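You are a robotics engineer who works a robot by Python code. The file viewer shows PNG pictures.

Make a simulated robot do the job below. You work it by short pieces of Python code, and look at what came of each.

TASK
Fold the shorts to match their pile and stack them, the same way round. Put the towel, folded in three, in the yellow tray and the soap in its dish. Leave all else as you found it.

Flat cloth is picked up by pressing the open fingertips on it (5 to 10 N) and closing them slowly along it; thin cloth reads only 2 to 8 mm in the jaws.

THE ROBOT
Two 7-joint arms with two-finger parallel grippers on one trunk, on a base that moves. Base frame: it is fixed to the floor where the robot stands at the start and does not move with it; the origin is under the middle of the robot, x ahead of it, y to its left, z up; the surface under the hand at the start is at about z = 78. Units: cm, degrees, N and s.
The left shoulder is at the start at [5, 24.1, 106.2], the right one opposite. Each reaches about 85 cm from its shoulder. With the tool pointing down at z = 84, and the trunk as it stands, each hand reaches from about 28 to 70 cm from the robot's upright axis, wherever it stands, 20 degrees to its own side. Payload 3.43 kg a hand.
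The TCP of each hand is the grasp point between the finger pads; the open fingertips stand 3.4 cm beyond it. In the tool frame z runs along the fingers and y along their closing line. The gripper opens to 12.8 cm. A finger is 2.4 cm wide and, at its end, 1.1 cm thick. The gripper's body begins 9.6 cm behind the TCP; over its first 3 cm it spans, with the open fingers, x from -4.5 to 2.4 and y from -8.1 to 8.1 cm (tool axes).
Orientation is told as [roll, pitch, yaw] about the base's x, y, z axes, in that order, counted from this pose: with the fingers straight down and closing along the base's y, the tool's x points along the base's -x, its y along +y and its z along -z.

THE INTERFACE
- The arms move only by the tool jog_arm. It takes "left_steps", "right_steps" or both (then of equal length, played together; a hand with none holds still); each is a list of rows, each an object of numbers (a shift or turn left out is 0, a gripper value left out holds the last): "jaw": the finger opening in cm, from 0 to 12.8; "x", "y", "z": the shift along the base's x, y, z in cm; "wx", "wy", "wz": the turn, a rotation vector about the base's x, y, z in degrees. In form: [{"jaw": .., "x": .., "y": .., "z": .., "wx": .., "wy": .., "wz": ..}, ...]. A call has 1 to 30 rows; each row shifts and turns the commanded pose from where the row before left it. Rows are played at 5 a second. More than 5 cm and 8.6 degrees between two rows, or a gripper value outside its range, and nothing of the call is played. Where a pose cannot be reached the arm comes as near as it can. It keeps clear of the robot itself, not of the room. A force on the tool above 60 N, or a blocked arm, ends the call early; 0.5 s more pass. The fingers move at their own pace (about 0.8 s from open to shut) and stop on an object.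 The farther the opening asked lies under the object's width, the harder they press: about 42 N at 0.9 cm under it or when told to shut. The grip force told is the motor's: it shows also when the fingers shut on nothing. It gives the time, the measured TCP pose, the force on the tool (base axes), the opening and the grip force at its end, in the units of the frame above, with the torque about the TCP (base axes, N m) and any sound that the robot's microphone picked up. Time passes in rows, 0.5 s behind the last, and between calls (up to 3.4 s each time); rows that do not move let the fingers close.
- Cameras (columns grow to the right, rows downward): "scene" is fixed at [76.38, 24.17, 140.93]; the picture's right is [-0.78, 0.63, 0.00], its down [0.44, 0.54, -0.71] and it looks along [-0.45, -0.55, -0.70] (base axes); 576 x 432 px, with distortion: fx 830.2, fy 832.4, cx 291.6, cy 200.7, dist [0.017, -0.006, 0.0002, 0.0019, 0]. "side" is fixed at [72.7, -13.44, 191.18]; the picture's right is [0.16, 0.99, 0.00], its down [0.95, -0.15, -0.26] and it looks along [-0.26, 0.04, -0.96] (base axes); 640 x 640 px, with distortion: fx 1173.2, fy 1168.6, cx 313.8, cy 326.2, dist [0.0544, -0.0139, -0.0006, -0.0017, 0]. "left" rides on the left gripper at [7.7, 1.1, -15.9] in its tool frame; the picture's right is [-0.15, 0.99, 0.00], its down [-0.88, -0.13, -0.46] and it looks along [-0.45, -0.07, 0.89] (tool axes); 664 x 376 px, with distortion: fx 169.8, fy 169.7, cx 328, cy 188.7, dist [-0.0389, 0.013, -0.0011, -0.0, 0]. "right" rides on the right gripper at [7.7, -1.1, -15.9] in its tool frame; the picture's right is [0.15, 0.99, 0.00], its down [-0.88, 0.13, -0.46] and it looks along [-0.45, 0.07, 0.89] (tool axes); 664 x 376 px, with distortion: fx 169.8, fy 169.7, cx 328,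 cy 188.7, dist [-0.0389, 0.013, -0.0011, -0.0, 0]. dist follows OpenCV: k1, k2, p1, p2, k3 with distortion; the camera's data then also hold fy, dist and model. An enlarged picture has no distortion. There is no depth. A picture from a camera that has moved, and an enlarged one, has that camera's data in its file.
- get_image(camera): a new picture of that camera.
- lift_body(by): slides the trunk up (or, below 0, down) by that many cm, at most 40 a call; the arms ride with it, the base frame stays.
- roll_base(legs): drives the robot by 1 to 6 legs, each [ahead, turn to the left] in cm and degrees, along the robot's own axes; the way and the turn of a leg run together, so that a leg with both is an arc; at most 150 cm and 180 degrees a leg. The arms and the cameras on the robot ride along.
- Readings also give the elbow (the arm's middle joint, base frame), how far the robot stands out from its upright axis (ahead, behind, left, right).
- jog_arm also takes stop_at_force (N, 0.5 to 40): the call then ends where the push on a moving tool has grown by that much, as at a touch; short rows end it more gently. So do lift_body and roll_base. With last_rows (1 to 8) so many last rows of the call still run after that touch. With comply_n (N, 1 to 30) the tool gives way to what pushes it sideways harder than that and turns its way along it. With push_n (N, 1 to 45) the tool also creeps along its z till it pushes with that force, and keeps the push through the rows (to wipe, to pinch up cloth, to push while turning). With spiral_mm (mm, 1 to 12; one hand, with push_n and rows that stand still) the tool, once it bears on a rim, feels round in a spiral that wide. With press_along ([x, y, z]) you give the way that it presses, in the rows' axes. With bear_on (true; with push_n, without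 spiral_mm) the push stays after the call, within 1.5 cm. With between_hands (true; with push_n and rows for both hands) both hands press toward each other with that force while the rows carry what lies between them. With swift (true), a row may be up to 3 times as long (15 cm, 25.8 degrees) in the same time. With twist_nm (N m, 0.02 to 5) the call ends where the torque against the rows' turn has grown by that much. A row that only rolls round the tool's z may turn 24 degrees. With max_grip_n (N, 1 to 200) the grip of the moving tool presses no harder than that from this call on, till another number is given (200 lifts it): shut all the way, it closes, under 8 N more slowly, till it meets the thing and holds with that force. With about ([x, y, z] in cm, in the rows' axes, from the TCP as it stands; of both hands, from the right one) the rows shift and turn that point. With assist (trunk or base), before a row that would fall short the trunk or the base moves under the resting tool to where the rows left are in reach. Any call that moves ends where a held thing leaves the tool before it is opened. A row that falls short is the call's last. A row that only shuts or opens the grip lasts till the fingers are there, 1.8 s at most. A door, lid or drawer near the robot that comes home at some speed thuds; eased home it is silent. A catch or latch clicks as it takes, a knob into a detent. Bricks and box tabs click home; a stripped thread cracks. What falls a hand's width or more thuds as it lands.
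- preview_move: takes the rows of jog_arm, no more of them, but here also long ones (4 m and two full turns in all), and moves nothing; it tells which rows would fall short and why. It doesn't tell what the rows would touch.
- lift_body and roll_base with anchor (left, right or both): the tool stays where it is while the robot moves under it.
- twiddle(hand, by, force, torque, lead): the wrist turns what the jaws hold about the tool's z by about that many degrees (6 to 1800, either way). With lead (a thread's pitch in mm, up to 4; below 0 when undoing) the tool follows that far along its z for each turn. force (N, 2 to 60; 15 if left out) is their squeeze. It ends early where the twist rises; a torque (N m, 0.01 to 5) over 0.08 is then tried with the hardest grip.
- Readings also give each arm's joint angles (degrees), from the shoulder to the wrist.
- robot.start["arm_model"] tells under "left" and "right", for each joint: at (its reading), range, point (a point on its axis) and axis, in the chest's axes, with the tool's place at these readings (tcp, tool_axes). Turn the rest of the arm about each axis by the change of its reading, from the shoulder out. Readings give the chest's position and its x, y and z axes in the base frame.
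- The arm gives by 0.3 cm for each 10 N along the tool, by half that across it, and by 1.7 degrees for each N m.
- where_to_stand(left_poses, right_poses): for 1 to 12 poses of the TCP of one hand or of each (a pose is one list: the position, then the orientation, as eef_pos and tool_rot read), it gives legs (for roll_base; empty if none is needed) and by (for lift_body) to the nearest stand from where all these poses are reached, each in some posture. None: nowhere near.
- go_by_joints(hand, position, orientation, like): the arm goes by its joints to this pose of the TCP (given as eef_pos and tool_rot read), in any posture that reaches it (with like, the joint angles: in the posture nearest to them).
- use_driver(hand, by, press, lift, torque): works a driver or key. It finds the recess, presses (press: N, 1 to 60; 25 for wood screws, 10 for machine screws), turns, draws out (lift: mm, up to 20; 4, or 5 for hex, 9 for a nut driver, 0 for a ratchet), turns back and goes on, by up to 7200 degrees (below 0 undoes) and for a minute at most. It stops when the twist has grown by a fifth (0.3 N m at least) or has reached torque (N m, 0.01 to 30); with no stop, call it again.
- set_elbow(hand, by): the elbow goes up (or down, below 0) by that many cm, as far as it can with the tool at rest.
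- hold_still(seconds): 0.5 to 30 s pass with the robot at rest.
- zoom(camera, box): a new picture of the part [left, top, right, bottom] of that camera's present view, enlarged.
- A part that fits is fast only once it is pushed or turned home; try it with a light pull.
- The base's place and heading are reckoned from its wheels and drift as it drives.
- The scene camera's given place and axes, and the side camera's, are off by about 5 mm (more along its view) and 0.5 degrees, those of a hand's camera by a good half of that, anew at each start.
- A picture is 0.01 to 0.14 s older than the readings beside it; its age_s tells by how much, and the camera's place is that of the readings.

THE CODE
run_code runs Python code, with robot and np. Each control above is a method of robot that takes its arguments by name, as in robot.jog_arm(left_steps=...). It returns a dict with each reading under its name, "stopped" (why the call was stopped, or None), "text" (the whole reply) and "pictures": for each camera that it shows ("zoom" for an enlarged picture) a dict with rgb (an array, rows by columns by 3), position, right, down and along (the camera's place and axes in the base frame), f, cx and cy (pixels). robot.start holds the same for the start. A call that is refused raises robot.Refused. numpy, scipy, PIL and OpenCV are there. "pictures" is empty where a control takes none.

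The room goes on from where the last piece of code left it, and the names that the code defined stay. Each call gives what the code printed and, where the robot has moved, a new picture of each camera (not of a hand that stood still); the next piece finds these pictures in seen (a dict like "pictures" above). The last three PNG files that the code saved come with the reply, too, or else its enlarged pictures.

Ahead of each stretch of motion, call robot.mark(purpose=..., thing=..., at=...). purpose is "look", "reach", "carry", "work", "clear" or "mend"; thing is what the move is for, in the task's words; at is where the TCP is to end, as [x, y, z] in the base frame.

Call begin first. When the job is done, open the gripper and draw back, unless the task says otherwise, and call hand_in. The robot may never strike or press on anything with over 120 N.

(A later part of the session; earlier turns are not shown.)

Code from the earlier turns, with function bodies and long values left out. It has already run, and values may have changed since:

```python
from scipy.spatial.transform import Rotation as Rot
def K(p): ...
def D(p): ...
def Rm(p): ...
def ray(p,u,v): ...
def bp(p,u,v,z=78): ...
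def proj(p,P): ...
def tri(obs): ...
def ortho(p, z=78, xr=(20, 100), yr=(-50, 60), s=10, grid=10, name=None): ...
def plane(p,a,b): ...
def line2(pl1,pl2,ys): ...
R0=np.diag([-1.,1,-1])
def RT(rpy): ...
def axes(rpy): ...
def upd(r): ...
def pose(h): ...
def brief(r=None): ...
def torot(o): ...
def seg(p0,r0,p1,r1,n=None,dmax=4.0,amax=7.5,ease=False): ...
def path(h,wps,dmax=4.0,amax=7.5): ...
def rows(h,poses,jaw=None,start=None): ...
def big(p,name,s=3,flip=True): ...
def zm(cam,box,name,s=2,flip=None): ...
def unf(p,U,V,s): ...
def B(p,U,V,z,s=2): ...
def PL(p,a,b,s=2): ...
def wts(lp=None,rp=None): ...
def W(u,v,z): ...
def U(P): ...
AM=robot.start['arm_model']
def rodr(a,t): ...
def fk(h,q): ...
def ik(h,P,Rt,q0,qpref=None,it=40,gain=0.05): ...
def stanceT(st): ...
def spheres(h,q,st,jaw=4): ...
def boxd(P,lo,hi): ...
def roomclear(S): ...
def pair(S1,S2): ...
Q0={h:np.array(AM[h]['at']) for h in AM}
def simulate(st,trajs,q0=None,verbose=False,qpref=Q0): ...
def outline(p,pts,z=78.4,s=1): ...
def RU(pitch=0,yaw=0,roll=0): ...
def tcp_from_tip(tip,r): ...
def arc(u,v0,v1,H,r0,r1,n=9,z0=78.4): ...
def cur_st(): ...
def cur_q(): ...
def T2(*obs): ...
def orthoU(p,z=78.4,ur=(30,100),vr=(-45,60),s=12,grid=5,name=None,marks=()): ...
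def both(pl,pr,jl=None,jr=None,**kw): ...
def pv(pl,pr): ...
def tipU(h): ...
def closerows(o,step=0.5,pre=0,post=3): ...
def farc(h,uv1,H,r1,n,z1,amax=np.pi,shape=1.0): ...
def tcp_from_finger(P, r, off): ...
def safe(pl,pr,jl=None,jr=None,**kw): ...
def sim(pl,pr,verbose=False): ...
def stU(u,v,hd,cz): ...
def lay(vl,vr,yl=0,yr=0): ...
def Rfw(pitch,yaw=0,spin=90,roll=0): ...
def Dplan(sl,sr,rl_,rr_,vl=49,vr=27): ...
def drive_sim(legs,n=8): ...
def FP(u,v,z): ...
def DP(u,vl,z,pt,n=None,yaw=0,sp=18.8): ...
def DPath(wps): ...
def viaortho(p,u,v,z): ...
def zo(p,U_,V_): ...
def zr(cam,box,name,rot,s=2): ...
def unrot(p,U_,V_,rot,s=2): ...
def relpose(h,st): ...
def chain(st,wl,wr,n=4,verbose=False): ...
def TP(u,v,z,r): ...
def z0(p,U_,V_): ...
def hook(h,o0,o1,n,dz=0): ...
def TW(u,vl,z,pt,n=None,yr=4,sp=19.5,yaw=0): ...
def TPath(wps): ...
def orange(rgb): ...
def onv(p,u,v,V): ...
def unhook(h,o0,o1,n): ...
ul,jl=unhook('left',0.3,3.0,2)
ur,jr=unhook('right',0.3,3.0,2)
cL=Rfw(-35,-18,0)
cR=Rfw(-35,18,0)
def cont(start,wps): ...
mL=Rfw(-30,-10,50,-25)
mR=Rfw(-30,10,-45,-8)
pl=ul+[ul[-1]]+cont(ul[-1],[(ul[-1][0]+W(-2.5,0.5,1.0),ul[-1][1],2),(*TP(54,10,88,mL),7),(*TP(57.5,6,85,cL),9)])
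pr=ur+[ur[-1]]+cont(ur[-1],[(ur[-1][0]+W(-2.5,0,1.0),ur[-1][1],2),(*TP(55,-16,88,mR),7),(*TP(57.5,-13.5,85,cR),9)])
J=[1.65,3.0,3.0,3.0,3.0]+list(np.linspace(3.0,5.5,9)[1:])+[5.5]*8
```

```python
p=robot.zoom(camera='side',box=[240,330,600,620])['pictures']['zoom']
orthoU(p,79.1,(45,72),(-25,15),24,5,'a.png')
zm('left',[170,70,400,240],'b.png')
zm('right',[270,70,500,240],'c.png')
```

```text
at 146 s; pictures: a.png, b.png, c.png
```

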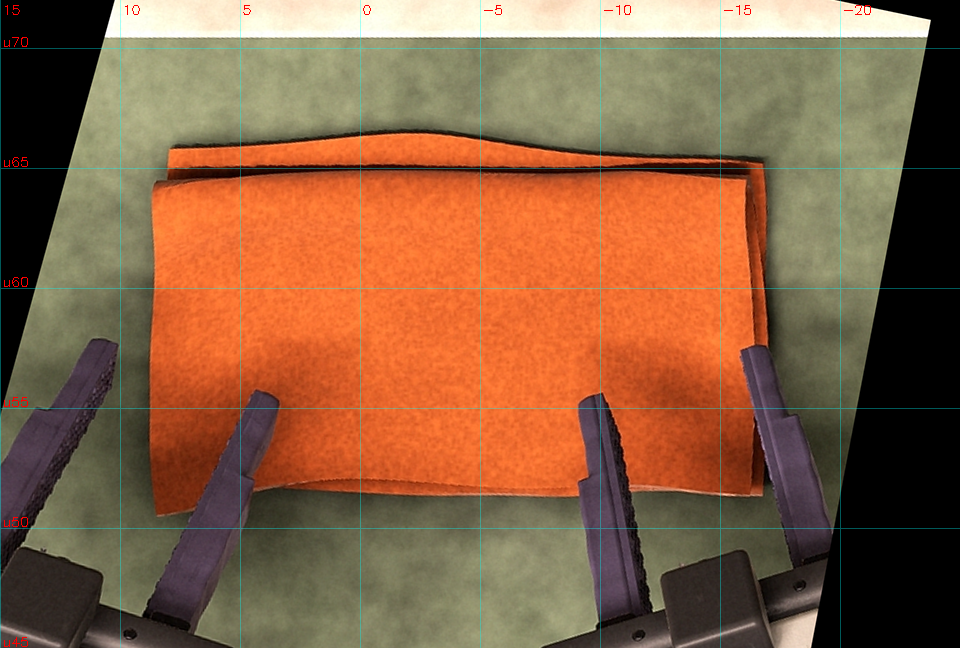

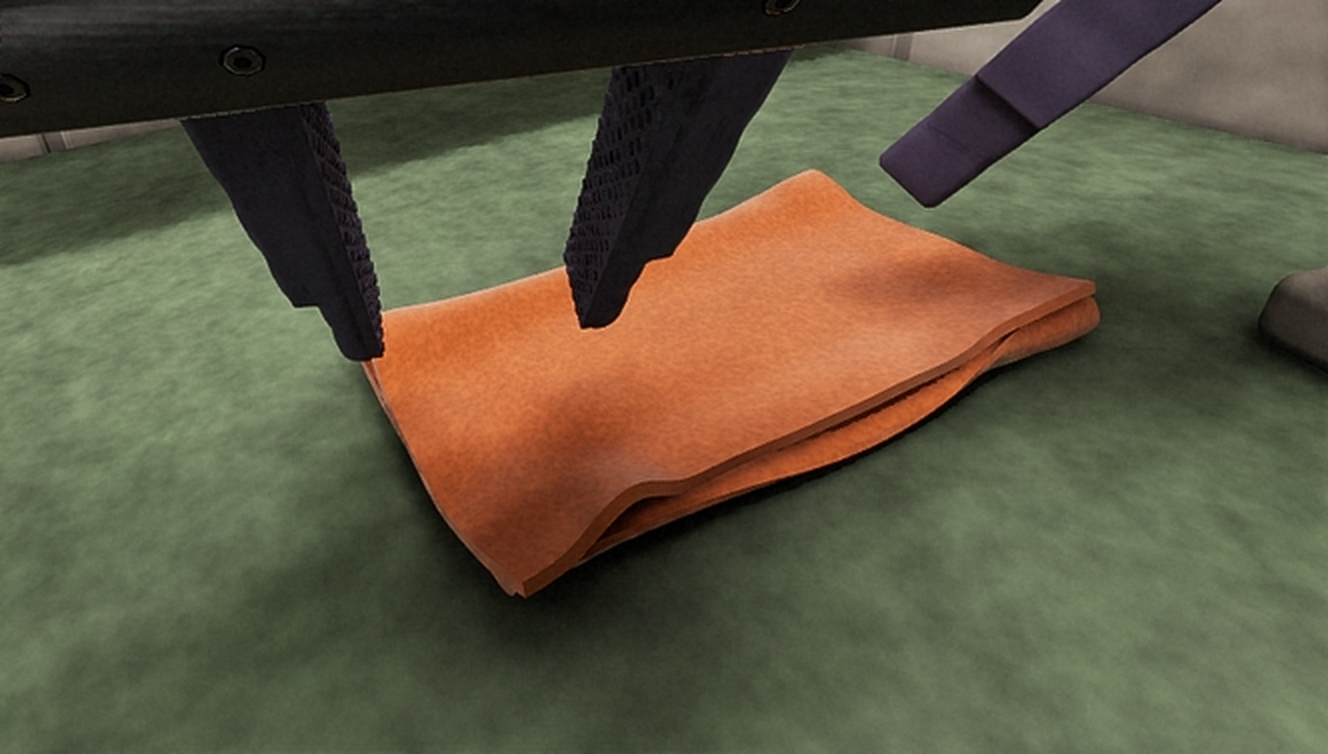

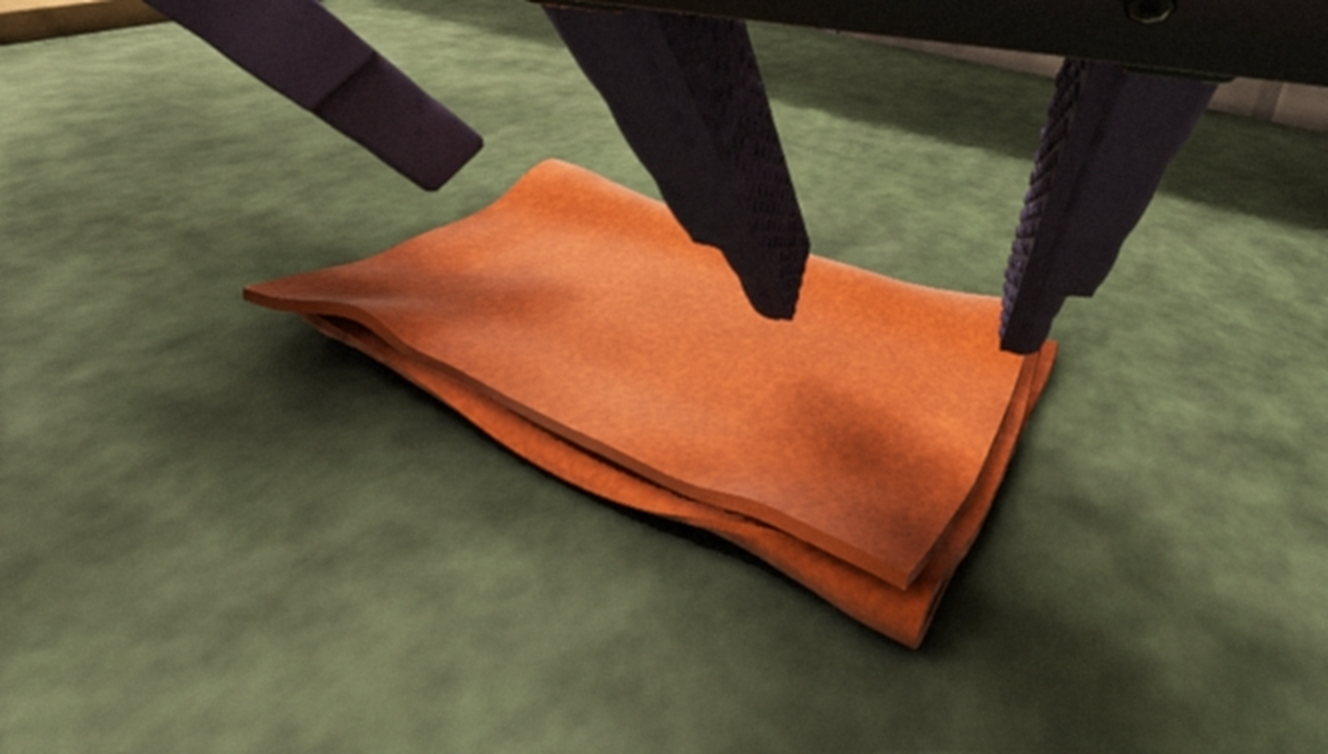

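```python
cL=Rfw(-35,-18,0); cR=Rfw(-35,18,0)
yL=(cL.as_matrix()@R0)[:,1]; yR=(cR.as_matrix()@R0)[:,1]
print(U(yL),U(yR))
aL=TP(57.6,4.5,80.7,cL); aR=TP(57.6,-12.0,80.7,cR)
pl=path('left',[(aL[0],aL[1],4)]); pr=path('right',[(aR[0],aR[1],4)])
for s in (1.3,2.0,2.5):
    bl=(aL[0]-yL*s+[0,0,-1.2],cL); br=(aR[0]+yR*s+[0,0,-1.2],cR)
    print(s,pv(pl+cont(aL,[(bl[0],bl[1],3)]),pr+cont(aR,[(br[0],br[1],3)])))
    print(sim(pl+cont(aL,[(bl[0],bl[1],3)]),pr+cont(aR,[(br[0],br[1],3)])))
```

```text
[0.30901699 0.95105652 0.        ] [-3.09016994e-01  9.51056516e-01  1.38777878e-17]
1.3 every row is in reach
{'lerr': 0.0, 'lshelf': 7.6, 'lwall': 42.7, 'lq4': 109.7, 'llim': 21.5, 'rerr': 0.0, 'rshelf': 21.5, 'rwall': 9.1, 'rq4': 113.8, 'rlim': 4.1, 'pair': 3.9}
2.0 every row is in reach
{'lerr': 0.0, 'lshelf': 7.8, 'lwall': 42.0, 'lq4': 108.3, 'llim': 20.5, 'rerr': 0.0, 'rshelf': 21.5, 'rwall': 9.1, 'rq4': 113.8, 'rlim': 4.1, 'pair': 2.6}
2.5 every row is in reach
{'lerr': 0.0, 'lshelf': 7.9, 'lwall': 41.6, 'lq4': 107.3, 'llim': 19.8, 'rerr': 0.0, 'rshelf': 21.5, 'rwall': 9.1, 'rq4': 113.8, 'rlim': 4.1, 'pair': 1.6}
at 146 s; pictures: scene, side
```

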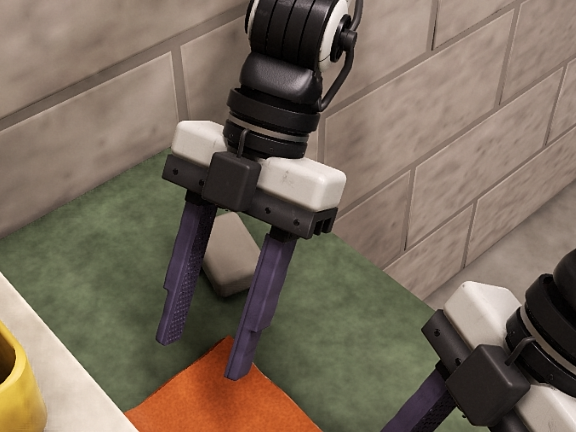

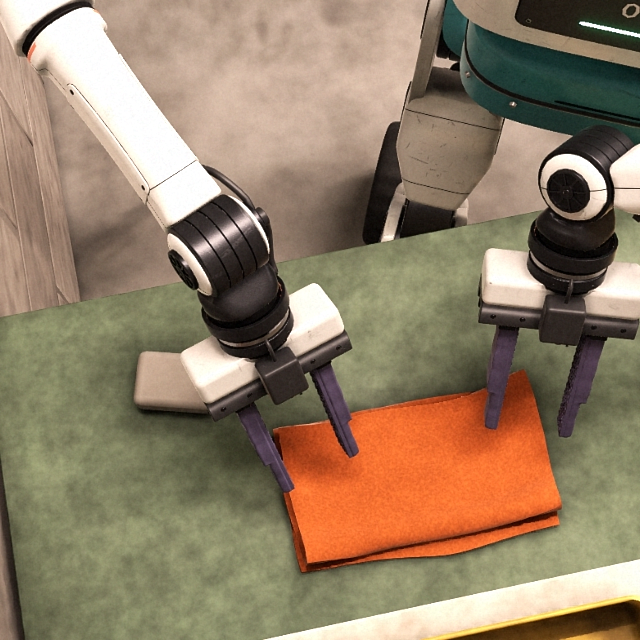

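```python
x,y,h,cz=cur_st(); print(cur_st(),U([x,y,0]))
def pair_poses(u,vc,z,pitch,half=6.15,yaw=0,dy=18):
    rl=Rfw(pitch,-dy+yaw,0); rr=Rfw(pitch,dy+yaw,0)
    c,s=np.cos(np.radians(yaw)),np.sin(np.radians(yaw))
    return TP(u-s*half,vc+c*half,z,rl),TP(u+s*half,vc-c*half,z,rr)
q0=cur_q()
for dh in (0,8,14):
  for pitch in (-35,-45,-55):
    for vc in (-14.5,):
        wp=[pair_poses(56.9,-3.7,107,-35),pair_poses(58,-8,124,pitch),pair_poses(68,-12,131,pitch),pair_poses(86,vc,128,pitch),pair_poses(86,vc,118,pitch),pair_poses(84,vc,114.8,pitch)]
        L=cont(wp[0][0],[(w[0][0],w[0][1],5) for w in wp[1:]]); Rr=cont(wp[0][1],[(w[1][0],w[1][1],5) for w in wp[1:]])
        res,out=simulate((x,y,h+dh,121.8),{'left':L,'right':Rr},q0=q0,qpref=None)
        print(dh,pitch,vc,res, np.round(out['left'][-1][0]),np.round(out['right'][-1][0]))
```

```text
(16.08, 25.91, -22.6, 106.3) [17.32650022 25.09356272  0.        ]
0 -35 -14.5 {'lerr': 7.6, 'lshelf': 4.3, 'lwall': 33.4, 'lq4': 5.1, 'llim': 2.0, 'rerr': 24.2, 'rshelf': 3.8, 'rwall': 9.8, 'rq4': 4.0, 'rlim': 2.0, 'pair': 2.1} [ 108.  -15. -106.   19.  -88.   73. -135.] [ 102.    1.  -69.    7.  -87.   75. -170.]
0 -45 -14.5 {'lerr': 12.6, 'lshelf': 4.0, 'lwall': 32.4, 'lq4': 4.0, 'llim': 2.0, 'rerr': 22.5, 'rshelf': 3.9, 'rwall': 9.4, 'rq4': 4.0, 'rlim': 2.0, 'pair': 2.5} [ 106.  -21.  -88.    4.  -89.   64. -170.] [  99.    5.  -61.    8.  -88.   68. -170.]
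0 -55 -14.5 {'lerr': 0.0, 'lshelf': 3.3, 'lwall': 32.3, 'lq4': 21.2, 'llim': 6.0, 'rerr': 20.7, 'rshelf': 3.3, 'rwall': 8.8, 'rq4': 4.0, 'rlim': 2.0, 'pair': 2.7} [ 109.   -5. -107.   54. -116.   66. -103.] [  89.   18.  -55.   34.  -90.   60. -170.]
8 -35 -14.5 {'lerr': 17.5, 'lshelf': 4.2, 'lwall': 35.2, 'lq4': 4.0, 'llim': 2.0, 'rerr': 20.9, 'rshelf': 4.6, 'rwall': 8.6, 'rq4': 4.0, 'rlim': 2.0, 'pair': 2.1} [ 107.  -16. -101.   18.  -92.   72. -136.] [ 103.   11.  -70.    7.  -89.   77. -170.]
8 -45 -14.5 {'lerr': 18.3, 'lshelf': 4.9, 'lwall': 34.2, 'lq4': 4.0, 'llim': 2.0, 'rerr': 20.2, 'rshelf': 4.1, 'rwall': 8.5, 'rq4': 4.0, 'rlim': 2.0, 'pair': 2.5} [ 104.  -21.  -96.    4. -102.   65. -142.] [  94.   27.  -64.   38.  -90.   69. -170.]
8 -55 -14.5 {'lerr': 69.2, 'lshelf': 8.2, 'lwall': 33.7, 'lq4': 4.0, 'llim': 2.0, 'rerr': 16.8, 'rshelf': 3.3, 'rwall': 8.3, 'rq4': 12.4, 'rlim': 2.0, 'pair': 2.7} [ 134.  -21.  -71.    4.  -80.   67. -170.] [  85.   36.  -58.   53.  -90.   59. -170.]
14 -35 -14.5 {'lerr': 25.3, 'lshelf': 4.3, 'lwall': 36.8, 'lq4': 4.0, 'llim': 2.0, 'rerr': 19.9, 'rshelf': 4.8, 'rwall': 8.1, 'rq4': 4.0, 'rlim': 2.0, 'pair': 2.1} [ 107.  -16.  -99.   18.  -92.   71. -135.] [ 100.   29.  -71.   31.  -90.   79. -170.]
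14 -45 -14.5 {'lerr': 28.1, 'lshelf': 5.1, 'lwall': 35.8, 'lq4': 4.0, 'llim': 2.0, 'rerr': 16.7, 'rshelf': 4.1, 'rwall': 8.0, 'rq4': 9.8, 'rlim': 2.0, 'pair': 2.5} [ 105.  -21.  -97.   13. -103.   65. -134.] [  92.   41.  -65.   51.  -90.   69. -170.]
14 -55 -14.5 {'lerr': 72.0, 'lshelf': 7.1, 'lwall': 35.5, 'lq4': 4.0, 'llim': 2.0, 'rerr': 12.5, 'rshelf': 3.3, 'rwall': 8.0, 'rq4': 36.4, 'rlim': 2.0, 'pair': 2.7} [ 168.  -21.  -63.    4.  -74.  113. -170.] [  82.   48.  -57.   63.  -90.   59. -170.]
at 146 s; pictures: none, as the robot has not moved
```

```python
print(AM['left']['lo'],AM['left']['hi'],AM['right']['lo'],AM['right']['hi'],Q0)
def best(hh,st,P,r,starts=None):
    Rb,tb=stanceT(st); bst=None
    for q in (starts or [q0[hh],Q0[hh]]):
        qq,ep,er=ik(hh,Rb.T@(np.array(P)-tb),Rb.T@r.as_matrix()@R0,np.array(q,float),None,it=120)
        e=ep+er/3
        if bst is None or e<bst[0]: bst=(e,qq)
    return bst
for dh in (0,8):
  st=(x,y,h+dh,121.8)
  for hh,v,yaws in (('left',-7.5,(-18,-28,-38)),('right',-19.8,(18,8,0,-8))):
    for pitch in (-35,-45,-55,-65):
        s=''
        for yw in yaws:
            P,r=TP(86,v,116,Rfw(pitch,yw,0)); e,qq=best(hh,st,P,r)
            s+=f' | yaw{yw}: e={e:.1f} q4={qq[3]:.0f} q6={qq[5]:.0f} q7={qq[6]:.0f}'
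        print(dh,hh,pitch,s)
```

```text
[ -66.  -23. -147.    2. -164. -115. -172.] [170. 147. 147. 144. 164. 115. 172.] [ -66.  -23. -147.    2. -164. -115. -172.] [170. 147. 147. 144. 164. 115. 172.] {'left': array([  98.12,   19.99,  -79.44,   93.72,  -81.35,  102.66, -104.66]), 'right': array([ 103.15,   27.55,  -88.98,   84.4 ,  -79.07,   97.9 , -122.31])}
0 left -35  | yaw-18: e=3.2 q4=18 q6=73 q7=-138 | yaw-28: e=1.7 q4=20 q6=73 q7=-149 | yaw-38: e=0.8 q4=4 q6=70 q7=-170
0 left -45  | yaw-18: e=0.0 q4=30 q6=68 q7=-126 | yaw-28: e=0.0 q4=42 q6=68 q7=-134 | yaw-38: e=0.0 q4=47 q6=56 q7=-143
0 left -55  | yaw-18: e=0.0 q4=51 q6=64 q7=-107 | yaw-28: e=0.0 q4=59 q6=55 q7=-113 | yaw-38: e=0.0 q4=64 q6=55 q7=-127
0 left -65  | yaw-18: e=0.0 q4=62 q6=62 q7=-91 | yaw-28: e=0.0 q4=70 q6=57 q7=-98 | yaw-38: e=0.0 q4=74 q6=49 q7=-109
0 right -35  | yaw18: e=20.8 q4=18 q6=74 q7=-167 | yaw8: e=15.7 q4=7 q6=70 q7=-170 | yaw0: e=13.0 q4=4 q6=70 q7=-170 | yaw-8: e=9.1 q4=4 q6=69 q7=-170
0 right -45  | yaw18: e=20.0 q4=9 q6=68 q7=-170 | yaw8: e=13.3 q4=10 q6=62 q7=-170 | yaw0: e=7.0 q4=21 q6=60 q7=-170 | yaw-8: e=1.4 q4=29 q6=57 q7=-170
0 right -55  | yaw18: e=17.7 q4=18 q6=61 q7=-170 | yaw8: e=8.4 q4=40 q6=51 q7=-170 | yaw0: e=1.8 q4=49 q6=44 q7=-170 | yaw-8: e=0.0 q4=53 q6=44 q7=-157
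0 right -65  | yaw18: e=16.2 q4=39 q6=52 q7=-170 | yaw8: e=6.9 q4=54 q6=37 q7=-170 | yaw0: e=0.0 q4=61 q6=27 q7=-162 | yaw-8: e=0.0 q4=65 q6=33 q7=-137
8 left -35  | yaw-18: e=12.6 q4=6 q6=71 q7=-145 | yaw-28: e=9.4 q4=18 q6=68 q7=-150 | yaw-38: e=6.7 q4=18 q6=66 q7=-162
8 left -45  | yaw-18: e=16.6 q4=4 q6=64 q7=-141 | yaw-28: e=8.1 q4=9 q6=60 q7=-151 | yaw-38: e=0.0 q4=18 q6=59 q7=-161
8 left -55  | yaw-18: e=0.0 q4=30 q6=62 q7=-121 | yaw-28: e=0.0 q4=43 q6=57 q7=-126 | yaw-38: e=0.0 q4=49 q6=44 q7=-134
8 left -65  | yaw-18: e=0.0 q4=47 q6=60 q7=-101 | yaw-28: e=0.0 q4=57 q6=48 q7=-101 | yaw-38: e=0.0 q4=62 q6=44 q7=-115
8 right -35  | yaw18: e=17.1 q4=18 q6=76 q7=-170 | yaw8: e=11.4 q4=19 q6=73 q7=-170 | yaw0: e=8.6 q4=10 q6=72 q7=-170 | yaw-8: e=3.6 q4=18 q6=71 q7=-170
8 right -45  | yaw18: e=14.6 q4=24 q6=70 q7=-170 | yaw8: e=7.2 q4=41 q6=63 q7=-170 | yaw0: e=2.0 q4=48 q6=58 q7=-170 | yaw-8: e=0.0 q4=51 q6=60 q7=-162
8 right -55  | yaw18: e=12.5 q4=46 q6=60 q7=-170 | yaw8: e=4.9 q4=58 q6=49 q7=-170 | yaw0: e=0.0 q4=64 q6=45 q7=-166 | yaw-8: e=0.0 q4=67 q6=47 q7=-148
8 right -65  | yaw18: e=12.7 q4=56 q6=50 q7=-170 | yaw8: e=3.4 q4=68 q6=33 q7=-170 | yaw0: e=0.0 q4=74 q6=29 q7=-151 | yaw-8: e=0.0 q4=77 q6=32 q7=-125
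at 146 s; pictures: none, as the robot has not moved
```

```python
def trial(yl,yr,pp,pitch,dh,rot,s=2.2,vc=-14.0,uu=85,show=False):
    cL=Rfw(pp,yl,0); cR=Rfw(pp,yr,0)
    yL=(cL.as_matrix()@R0)[:,1]; yR=(cR.as_matrix()@R0)[:,1]
    # inner finger contact at u=56.4 (tip centre), outer finger outer face just inside the edges
    uL=56.5+2.75*U(yL)[0]; uR=56.5-2.75*U(yR)[0]
    aL=TP(uL,7.9-3.85*U(yL)[1],80.7,cL); aR=TP(uR,-15.7+3.85*U(yR)[1],80.7,cR)
    bl=(aL[0]-yL*s+[0,0,-1.2],cL); br=(aR[0]+yR*s+[0,0,-1.2],cR)
    pl=path('left',[(aL[0],aL[1],5),(bl[0],bl[1],3),(bl[0]+[0,0,12],bl[1],4)]); pr=path('right',[(aR[0],aR[1],5),(br[0],br[1],3),(br[0]+[0,0,12],br[1],4)])
    res1,out=simulate(cur_st(),{'left':pl,'right':pr},q0=cur_q(),qpref=None)
    q1={k:out[k][-1][0] for k in out}
    tl=U(bl[0]+3.4*(cL.as_matrix()@R0)[:,2]); tr=U(br[0]+3.4*(cR.as_matrix()@R0)[:,2]); d=(tl-tr)/2; c0=(tl+tr)/2
    def PP(u,v,z,pt,ro):
        dd=Rot.from_euler('z',ro,degrees=True).apply(d)
        return TP(u+dd[0],v+dd[1],z,Rfw(pt,yl+ro,0)),TP(u-dd[0],v-dd[1],z,Rfw(pt,yr+ro,0))
    wp=[PP(c0[0],c0[1],107,pp,0),PP(58,-8,124,pitch,rot),PP(68,-12,130,pitch,rot),PP(uu+1,vc,127,pitch,rot),PP(uu+1,vc,118,pitch,rot),PP(uu-1,vc,114.8,pitch,rot)]
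    L=cont(wp[0][0],[(w[0][0],w[0][1],5) for w in wp[1:]]); Rr=cont(wp[0][1],[(w[1][0],w[1][1],5) for w in wp[1:]])
    res,out=simulate((x,y,h+dh,121.8),{'left':L,'right':Rr},q0=q1,qpref=None,verbose=show)
    print((yl,yr,pp,pitch,dh,rot),'sep',np.round(2*d,1),pv(pl,pr)[:60],'\n  ',res1,'\n  ',res,np.round(out['right'][-1][0]))
for a in [(-25,0,-35,-55,0,-5),(-25,0,-40,-55,4,-5),(-27,0,-40,-52,6,-6),(-28,-3,-40,-55,4,-3),(-22,4,-40,-55,6,-8),(-30,-5,-40,-55,0,-3)]:
    trial(*a)
```

```text
(-25, 0, -35, -55, 0, -5) sep [ 0.2 12.1  0. ] every row is in reach 
   {'lerr': 0.0, 'lshelf': 7.1, 'lwall': 43.1, 'lq4': 110.7, 'llim': 23.3, 'rerr': 0.0, 'rshelf': 19.5, 'rwall': 9.2, 'rq4': 115.8, 'rlim': 11.4, 'pair': 0.2} 
   {'lerr': 0.0, 'lshelf': 3.3, 'lwall': 35.5, 'lq4': 41.9, 'llim': 20.7, 'rerr': 1.4, 'rshelf': 3.3, 'rwall': 9.7, 'rq4': 37.6, 'rlim': 2.0, 'pair': 0.5} [ 103.   27.  -97.   63.  -99.   42. -156.]
(-25, 0, -40, -55, 4, -5) sep [ 0.2 12.1  0. ] every row is in reach 
   {'lerr': 0.0, 'lshelf': 7.6, 'lwall': 43.6, 'lq4': 114.0, 'llim': 21.0, 'rerr': 0.0, 'rshelf': 20.8, 'rwall': 8.9, 'rq4': 116.5, 'rlim': 11.9, 'pair': 0.6} 
   {'lerr': 0.0, 'lshelf': 3.3, 'lwall': 35.5, 'lq4': 29.9, 'llim': 11.6, 'rerr': 0.0, 'rshelf': 3.3, 'rwall': 8.8, 'rq4': 47.5, 'rlim': 3.6, 'pair': 0.9} [ 104.   34.  -98.   69. -102.   43. -152.]
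(-27, 0, -40, -52, 6, -6) sep [ 0.2 12.2  0. ] every row is in reach 
   {'lerr': 0.0, 'lshelf': 7.3, 'lwall': 44.0, 'lq4': 115.3, 'llim': 22.2, 'rerr': 0.0, 'rshelf': 20.8, 'rwall': 8.9, 'rq4': 116.5, 'rlim': 11.9, 'pair': 1.1} 
   {'lerr': 0.6, 'lshelf': 3.5, 'lwall': 36.0, 'lq4': 14.3, 'llim': 3.8, 'rerr': 0.0, 'rshelf': 3.5, 'rwall': 8.6, 'rq4': 46.3, 'rlim': 3.9, 'pair': 1.3} [ 105.   36.  -97.   70. -101.   47. -152.]
(-28, -3, -40, -55, 4, -3) sep [ 0.3 12.2  0. ] every row is in reach 
   {'lerr': 0.0, 'lshelf': 7.1, 'lwall': 44.3, 'lq4': 115.9, 'llim': 22.9, 'rerr': 0.0, 'rshelf': 20.8, 'rwall': 9.0, 'rq4': 116.8, 'rlim': 13.2, 'pair': 0.9} 
   {'lerr': 0.0, 'lshelf': 3.3, 'lwall': 35.8, 'lq4': 32.6, 'llim': 13.2, 'rerr': 0.0, 'rshelf': 3.3, 'rwall': 8.9, 'rq4': 47.0, 'rlim': 4.8, 'pair': 1.1} [ 104.   33.  -98.   69. -103.   43. -150.]
(-22, 4, -40, -55, 6, -8) sep [ 0.2 12.   0. ] every row is in reach 
   {'lerr': 0.0, 'lshelf': 8.1, 'lwall': 42.8, 'lq4': 112.1, 'llim': 19.3, 'rerr': 0.0, 'rshelf': 20.7, 'rwall': 8.9, 'rq4': 116.1, 'rlim': 10.1, 'pair': 0.7} 
   {'lerr': 0.0, 'lshelf': 3.3, 'lwall': 35.4, 'lq4': 16.0, 'llim': 3.3, 'rerr': 0.0, 'rshelf': 3.3, 'rwall': 8.5, 'rq4': 52.4, 'rlim': 4.8, 'pair': 0.9} [ 105.   38.  -99.   73. -102.   43. -151.]
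(-30, -5, -40, -55, 0, -3) sep [ 0.3 12.3  0. ] every row is in reach 
   {'lerr': 0.0, 'lshelf': 6.8, 'lwall': 44.8, 'lq4': 117.1, 'llim': 24.2, 'rerr': 0.0, 'rshelf': 20.8, 'rwall': 9.0, 'rq4': 117.0, 'rlim': 14.0, 'pair': 1.0} 
   {'lerr': 0.0, 'lshelf': 3.3, 'lwall': 36.4, 'lq4': 45.1, 'llim': 23.4, 'rerr': 0.0, 'rshelf': 3.3, 'rwall': 9.6, 'rq4': 38.1, 'rlim': 2.7, 'pair': 1.3} [ 103.   26.  -98.   63. -103.   43. -150.]
at 146 s; pictures: scene, side
```

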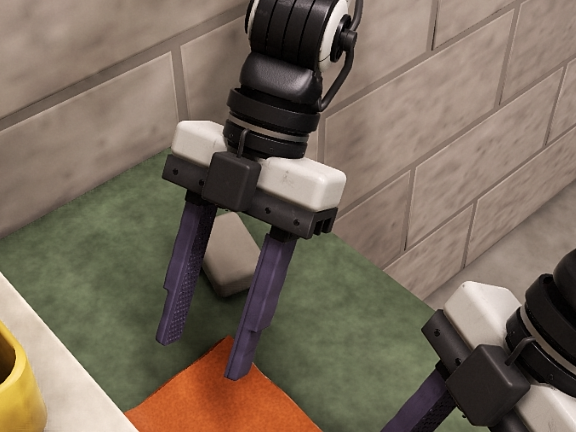

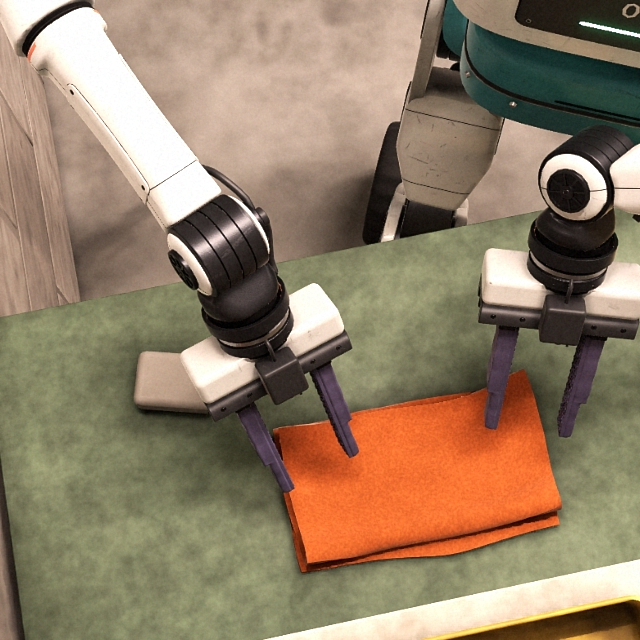

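```python
yl,yr,pp=-29,-2,-40
cL=Rfw(pp,yl,0); cR=Rfw(pp,yr,0)
yL=(cL.as_matrix()@R0)[:,1]; yR=(cR.as_matrix()@R0)[:,1]
uL=56.3+2.75*U(yL)[0]; uR=56.9-2.75*U(yR)[0]
aL=TP(uL,8.0-3.85*U(yL)[1],80.8,cL); aR=TP(uR,-15.8+3.85*U(yR)[1],80.8,cR)
pl=path('left',[(aL[0],aL[1],5)]); pr=path('right',[(aR[0],aR[1],5)])
robot.mark(purpose='reach',thing='folded towel',at=[float(x) for x in aL[0]])
r=safe(pl,pr,5.5,5.5)
print(tipU('left'),tipU('right'))
p=robot.zoom(camera='side',box=[240,330,600,620])['pictures']['zoom']
orthoU(p,79.6,(45,72),(-25,15),24,5,'a.png')
zm('left',[200,90,440,260],'b.png')
zm('right',[230,90,470,260],'c.png')
```

```text
t=147.7 stopped=None base=[16.08, 25.91, -22.6] chest=[16.31, 25.82, 106.3] out=[54.0, 28.0, 30.0, 56.0]
  left: [55.38, 8.44, 83.4] [-0.5, -40.0, -25.8] F=[0.1, 1.3, 4.6] open=5.47 grip=0.0 elbow=[53.5, 33.4, 122.3] q=[123.3, -2.2, -125.0, 121.2, -117.6, 63.0, -50.4]
  right: [55.1, -9.18, 83.41] [0.0, -40.2, 1.0] F=[-0.6, 1.8, 0.2] open=5.47 grip=0.0 elbow=[18.2, -28.5, 109.7] q=[103.9, 58.1, -116.4, 127.3, -129.6, 49.2, -117.3]
  >> left joints allow a turn about the tool's z of: [70.0, -280.0] | right joints allow a turn about the tool's z of: [360.0, -70.0] | stops so far: 1
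[57.63  4.65 80.8 ] [ 56.78 -11.93  80.81]
at 148 s; pictures: scene, right, left, side, a.png, b.png, c.png
```

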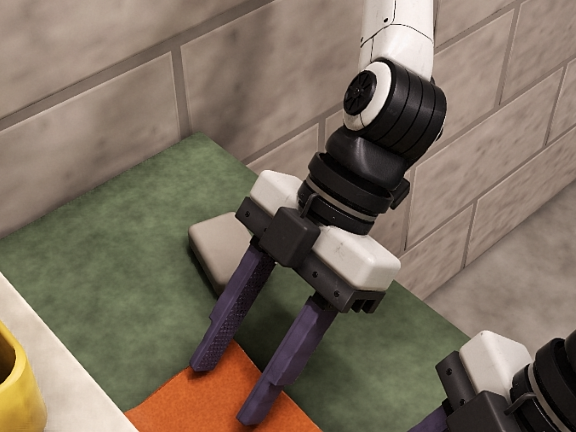

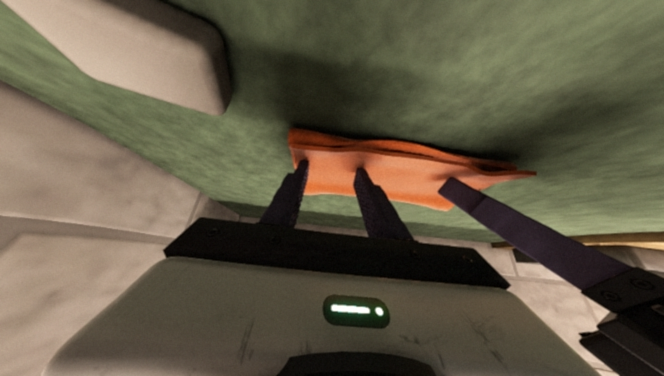

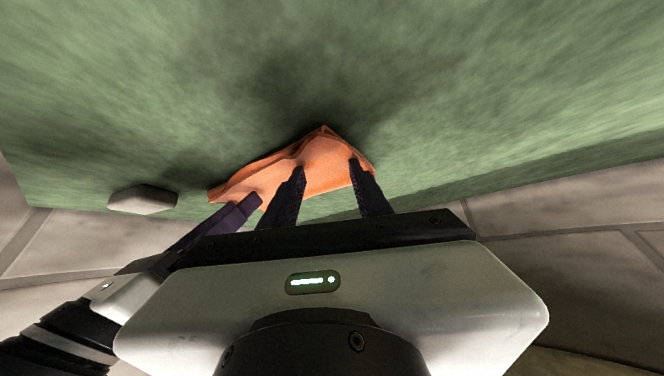

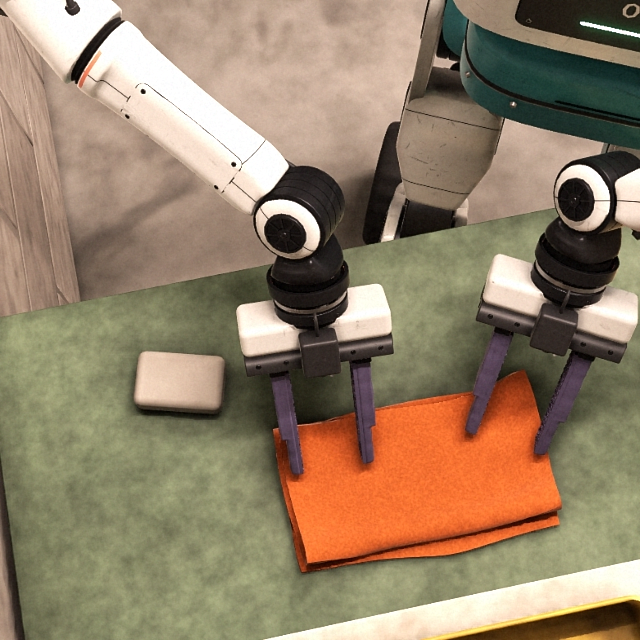

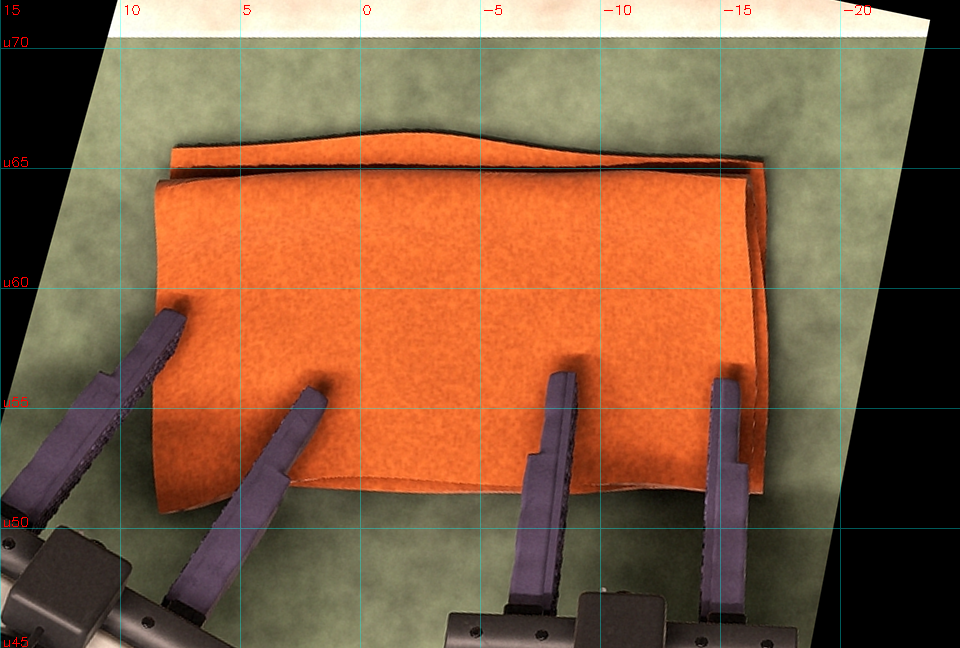

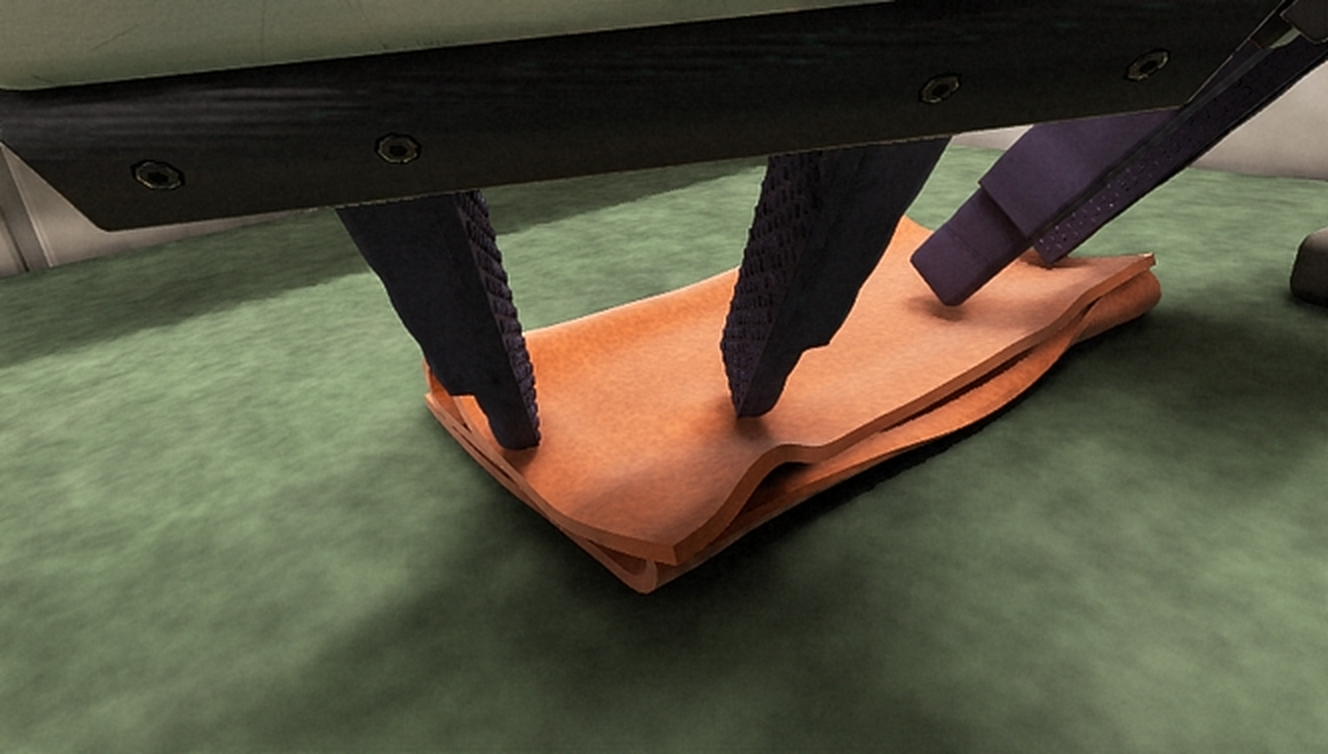

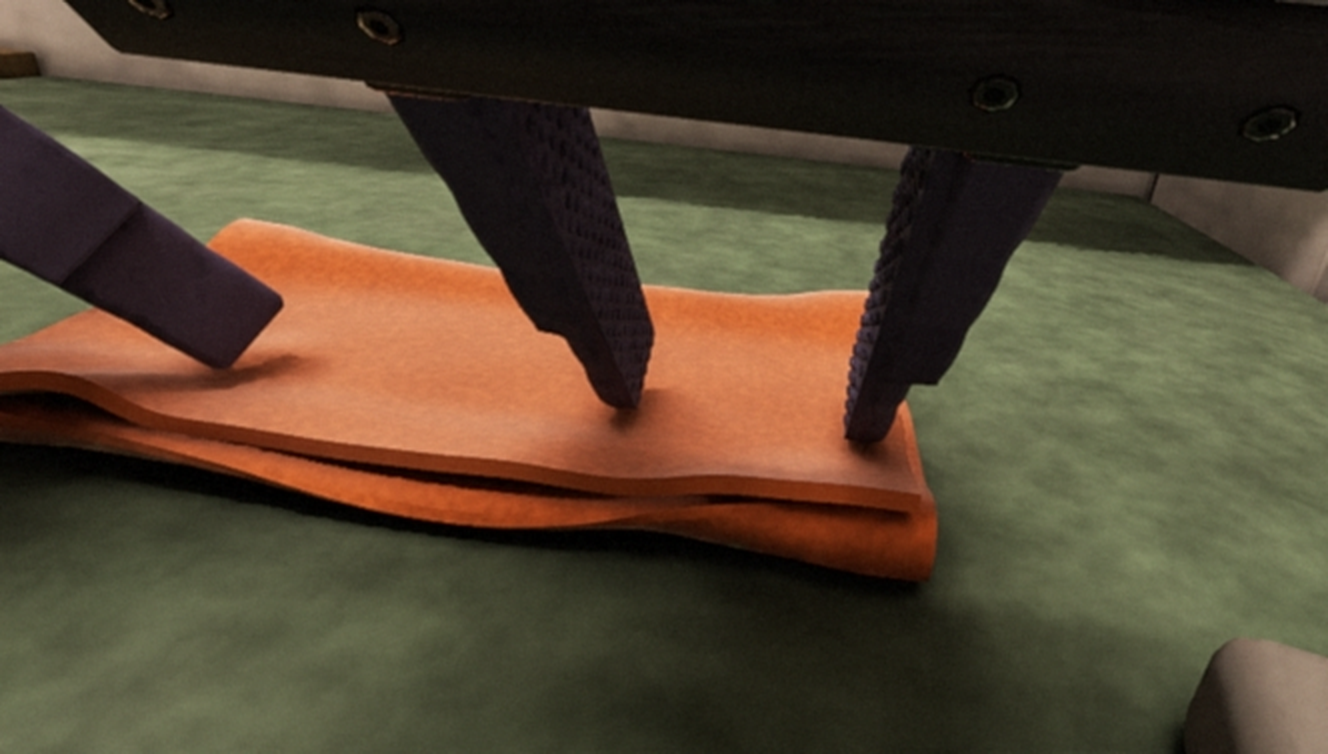

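```python
p_soap=robot.zoom(camera='side',box=[110,310,260,460])['pictures']['zoom']
p_soap2=robot.zoom(camera='scene',box=[150,170,310,330])['pictures']['zoom']
js=[5.5]*8+[4.9,4.3,3.7,3.1,2.5,1.8,0,0,0]
sh=[0]*8+[0.15,0.3,0.3,0.3,0.3,0.3,0.3,0.15,0]
def mk(yv,pre):
    out=[]
    for i,(j,s) in enumerate(zip(js,sh)):
        d=yv*s+(pre if i==0 else 0)
        out.append(dict(x=float(d[0]),y=float(d[1]),z=float(d[2]),jaw=float(j)))
    return out
Ls=mk(-yL,-yL*0.2+np.array([0,0,-0.5])); Rs=mk(yR,np.array([0,0,-0.5]))
print(robot.preview_move(left_steps=Ls,right_steps=Rs)['text'][:200])
r=robot.jog_arm(left_steps=Ls,right_steps=Rs,push_n=9,press_along=[0,0,-1]); brief(r)
print(tipU('left'),tipU('right'))
zm('left',[200,90,440,260],'b.png')
zm('right',[230,90,470,260],'c.png')
```

```text
every row is in reach
t=151.2 stopped=None base=[16.08, 25.91, -22.6] chest=[16.23, 25.85, 106.31] out=[52.0, 28.0, 30.0, 55.0]
  left: [54.36, 6.39, 82.28] [0.0, -40.6, -25.8] F=[2.8, 4.4, 7.9] open=0.48 grip=32.8 elbow=[52.9, 30.9, 121.0] q=[120.7, -6.9, -124.3, 117.0, -117.1, 64.8, -49.4]
  right: [55.25, -7.27, 82.27] [-0.3, -40.8, 0.8] F=[-0.4, -1.2, 9.5] open=0.82 grip=38.6 elbow=[20.0, -28.2, 108.9] q=[100.2, 54.9, -115.1, 128.2, -135.3, 51.7, -111.1]
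  >> left joints allow a turn about the tool's z of: [50.0, -270.0] | right joints allow a turn about the tool's z of: [350.0, -80.0] | stops so far: 1
[56.55  2.67 79.7 ] [ 57.05 -10.06  79.7 ]
at 151 s; pictures: scene, right, left, side, b.png, c.png
```

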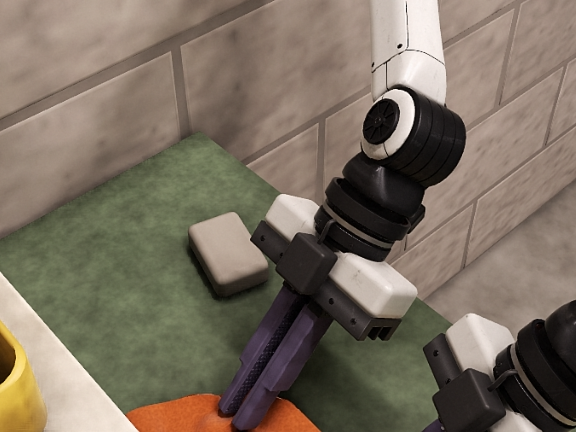

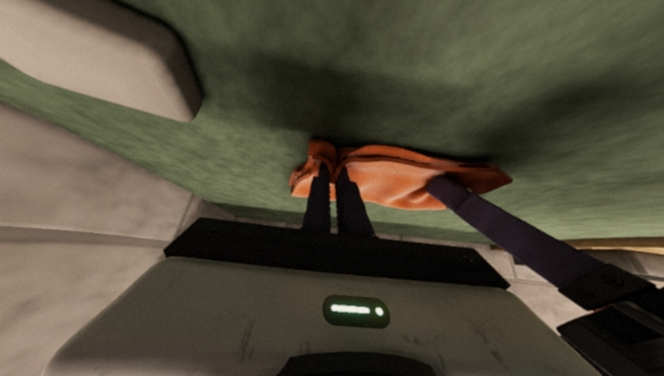

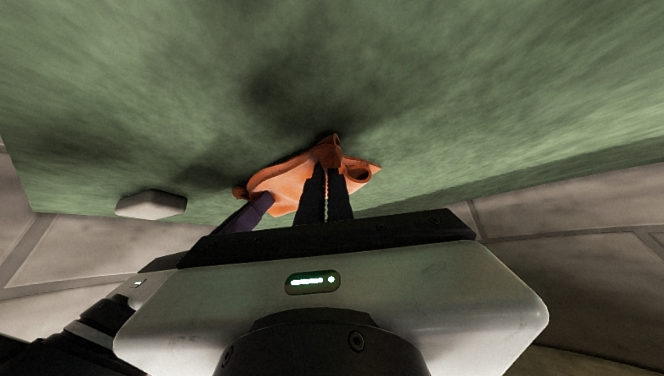

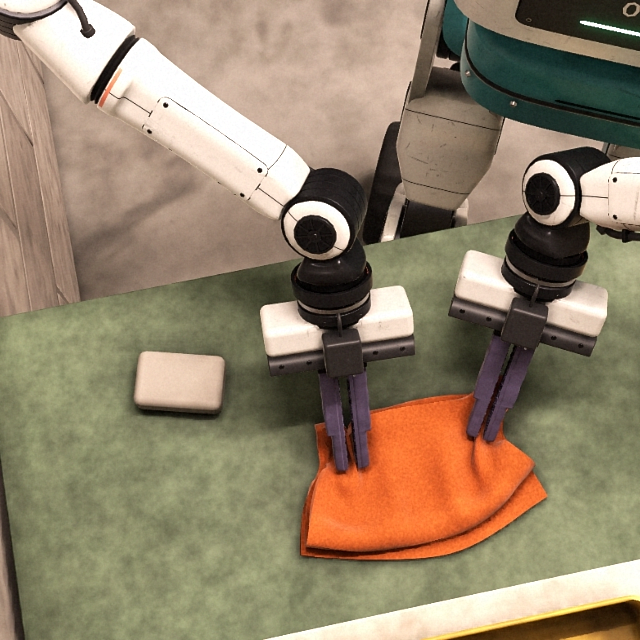

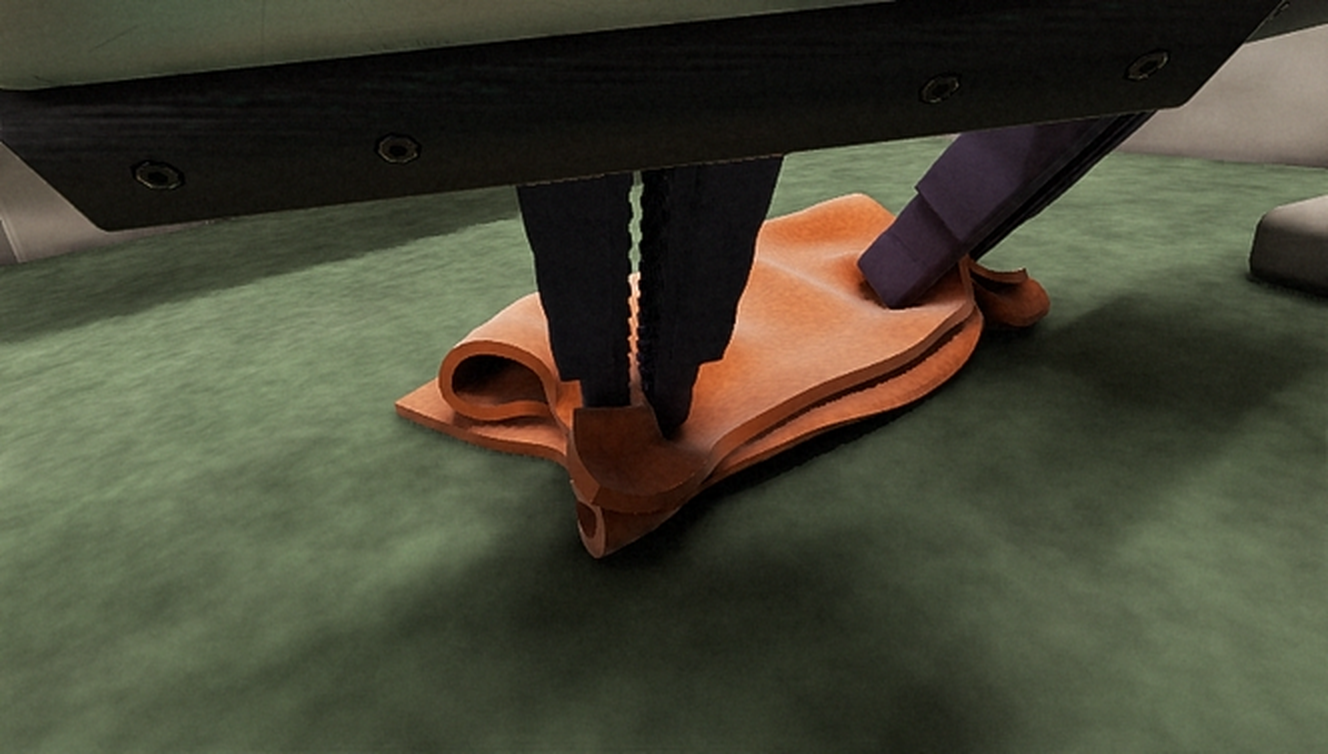

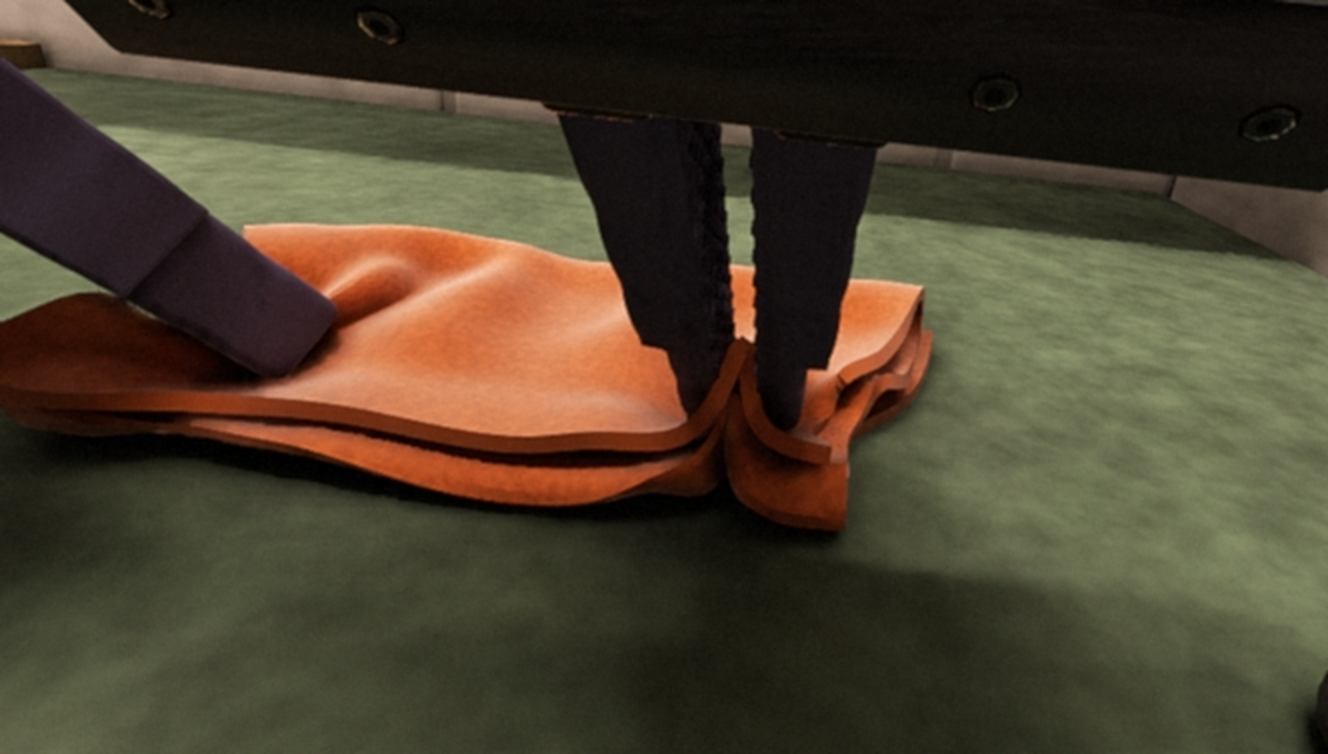

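```python
PL,RL=pose('left'); PR,RR=pose('right')
robot.mark(purpose='carry',thing='folded towel',at=[float(x) for x in W(83,-8,117)])
dz=[0.6,1.6,3.0,4.6,6.0]
pl=[(PL+[0,0,d],cL) for d in dz]; pr=[(PR+[0,0,d],cR) for d in dz]
r=safe(pl,pr)
zm('left',[200,80,440,250],'b.png')
zm('right',[230,80,470,250],'c.png')
```

```text
t=152.6 stopped=None base=[16.08, 25.91, -22.6] chest=[16.31, 25.82, 106.3] out=[52.0, 28.0, 30.0, 55.0]
  left: [54.29, 6.33, 88.0] [-0.3, -39.4, -26.0] F=[1.9, 2.1, 1.9] open=0.46 grip=32.5 elbow=[52.4, 34.1, 124.3] q=[127.3, -1.6, -117.9, 118.1, -107.4, 64.6, -58.6]
  right: [55.09, -7.15, 87.73] [0.5, -39.3, 0.6] F=[-0.9, 1.7, -1.2] open=0.79 grip=37.8 elbow=[18.9, -28.1, 111.6] q=[108.4, 56.1, -111.4, 129.0, -120.0, 54.9, -118.7]
  >> left joints allow a turn about the tool's z of: [120.0, -260.0] | right joints allow a turn about the tool's z of: [350.0, -70.0] | stops so far: 1
at 153 s; pictures: scene, right, left, side, b.png, c.png
```

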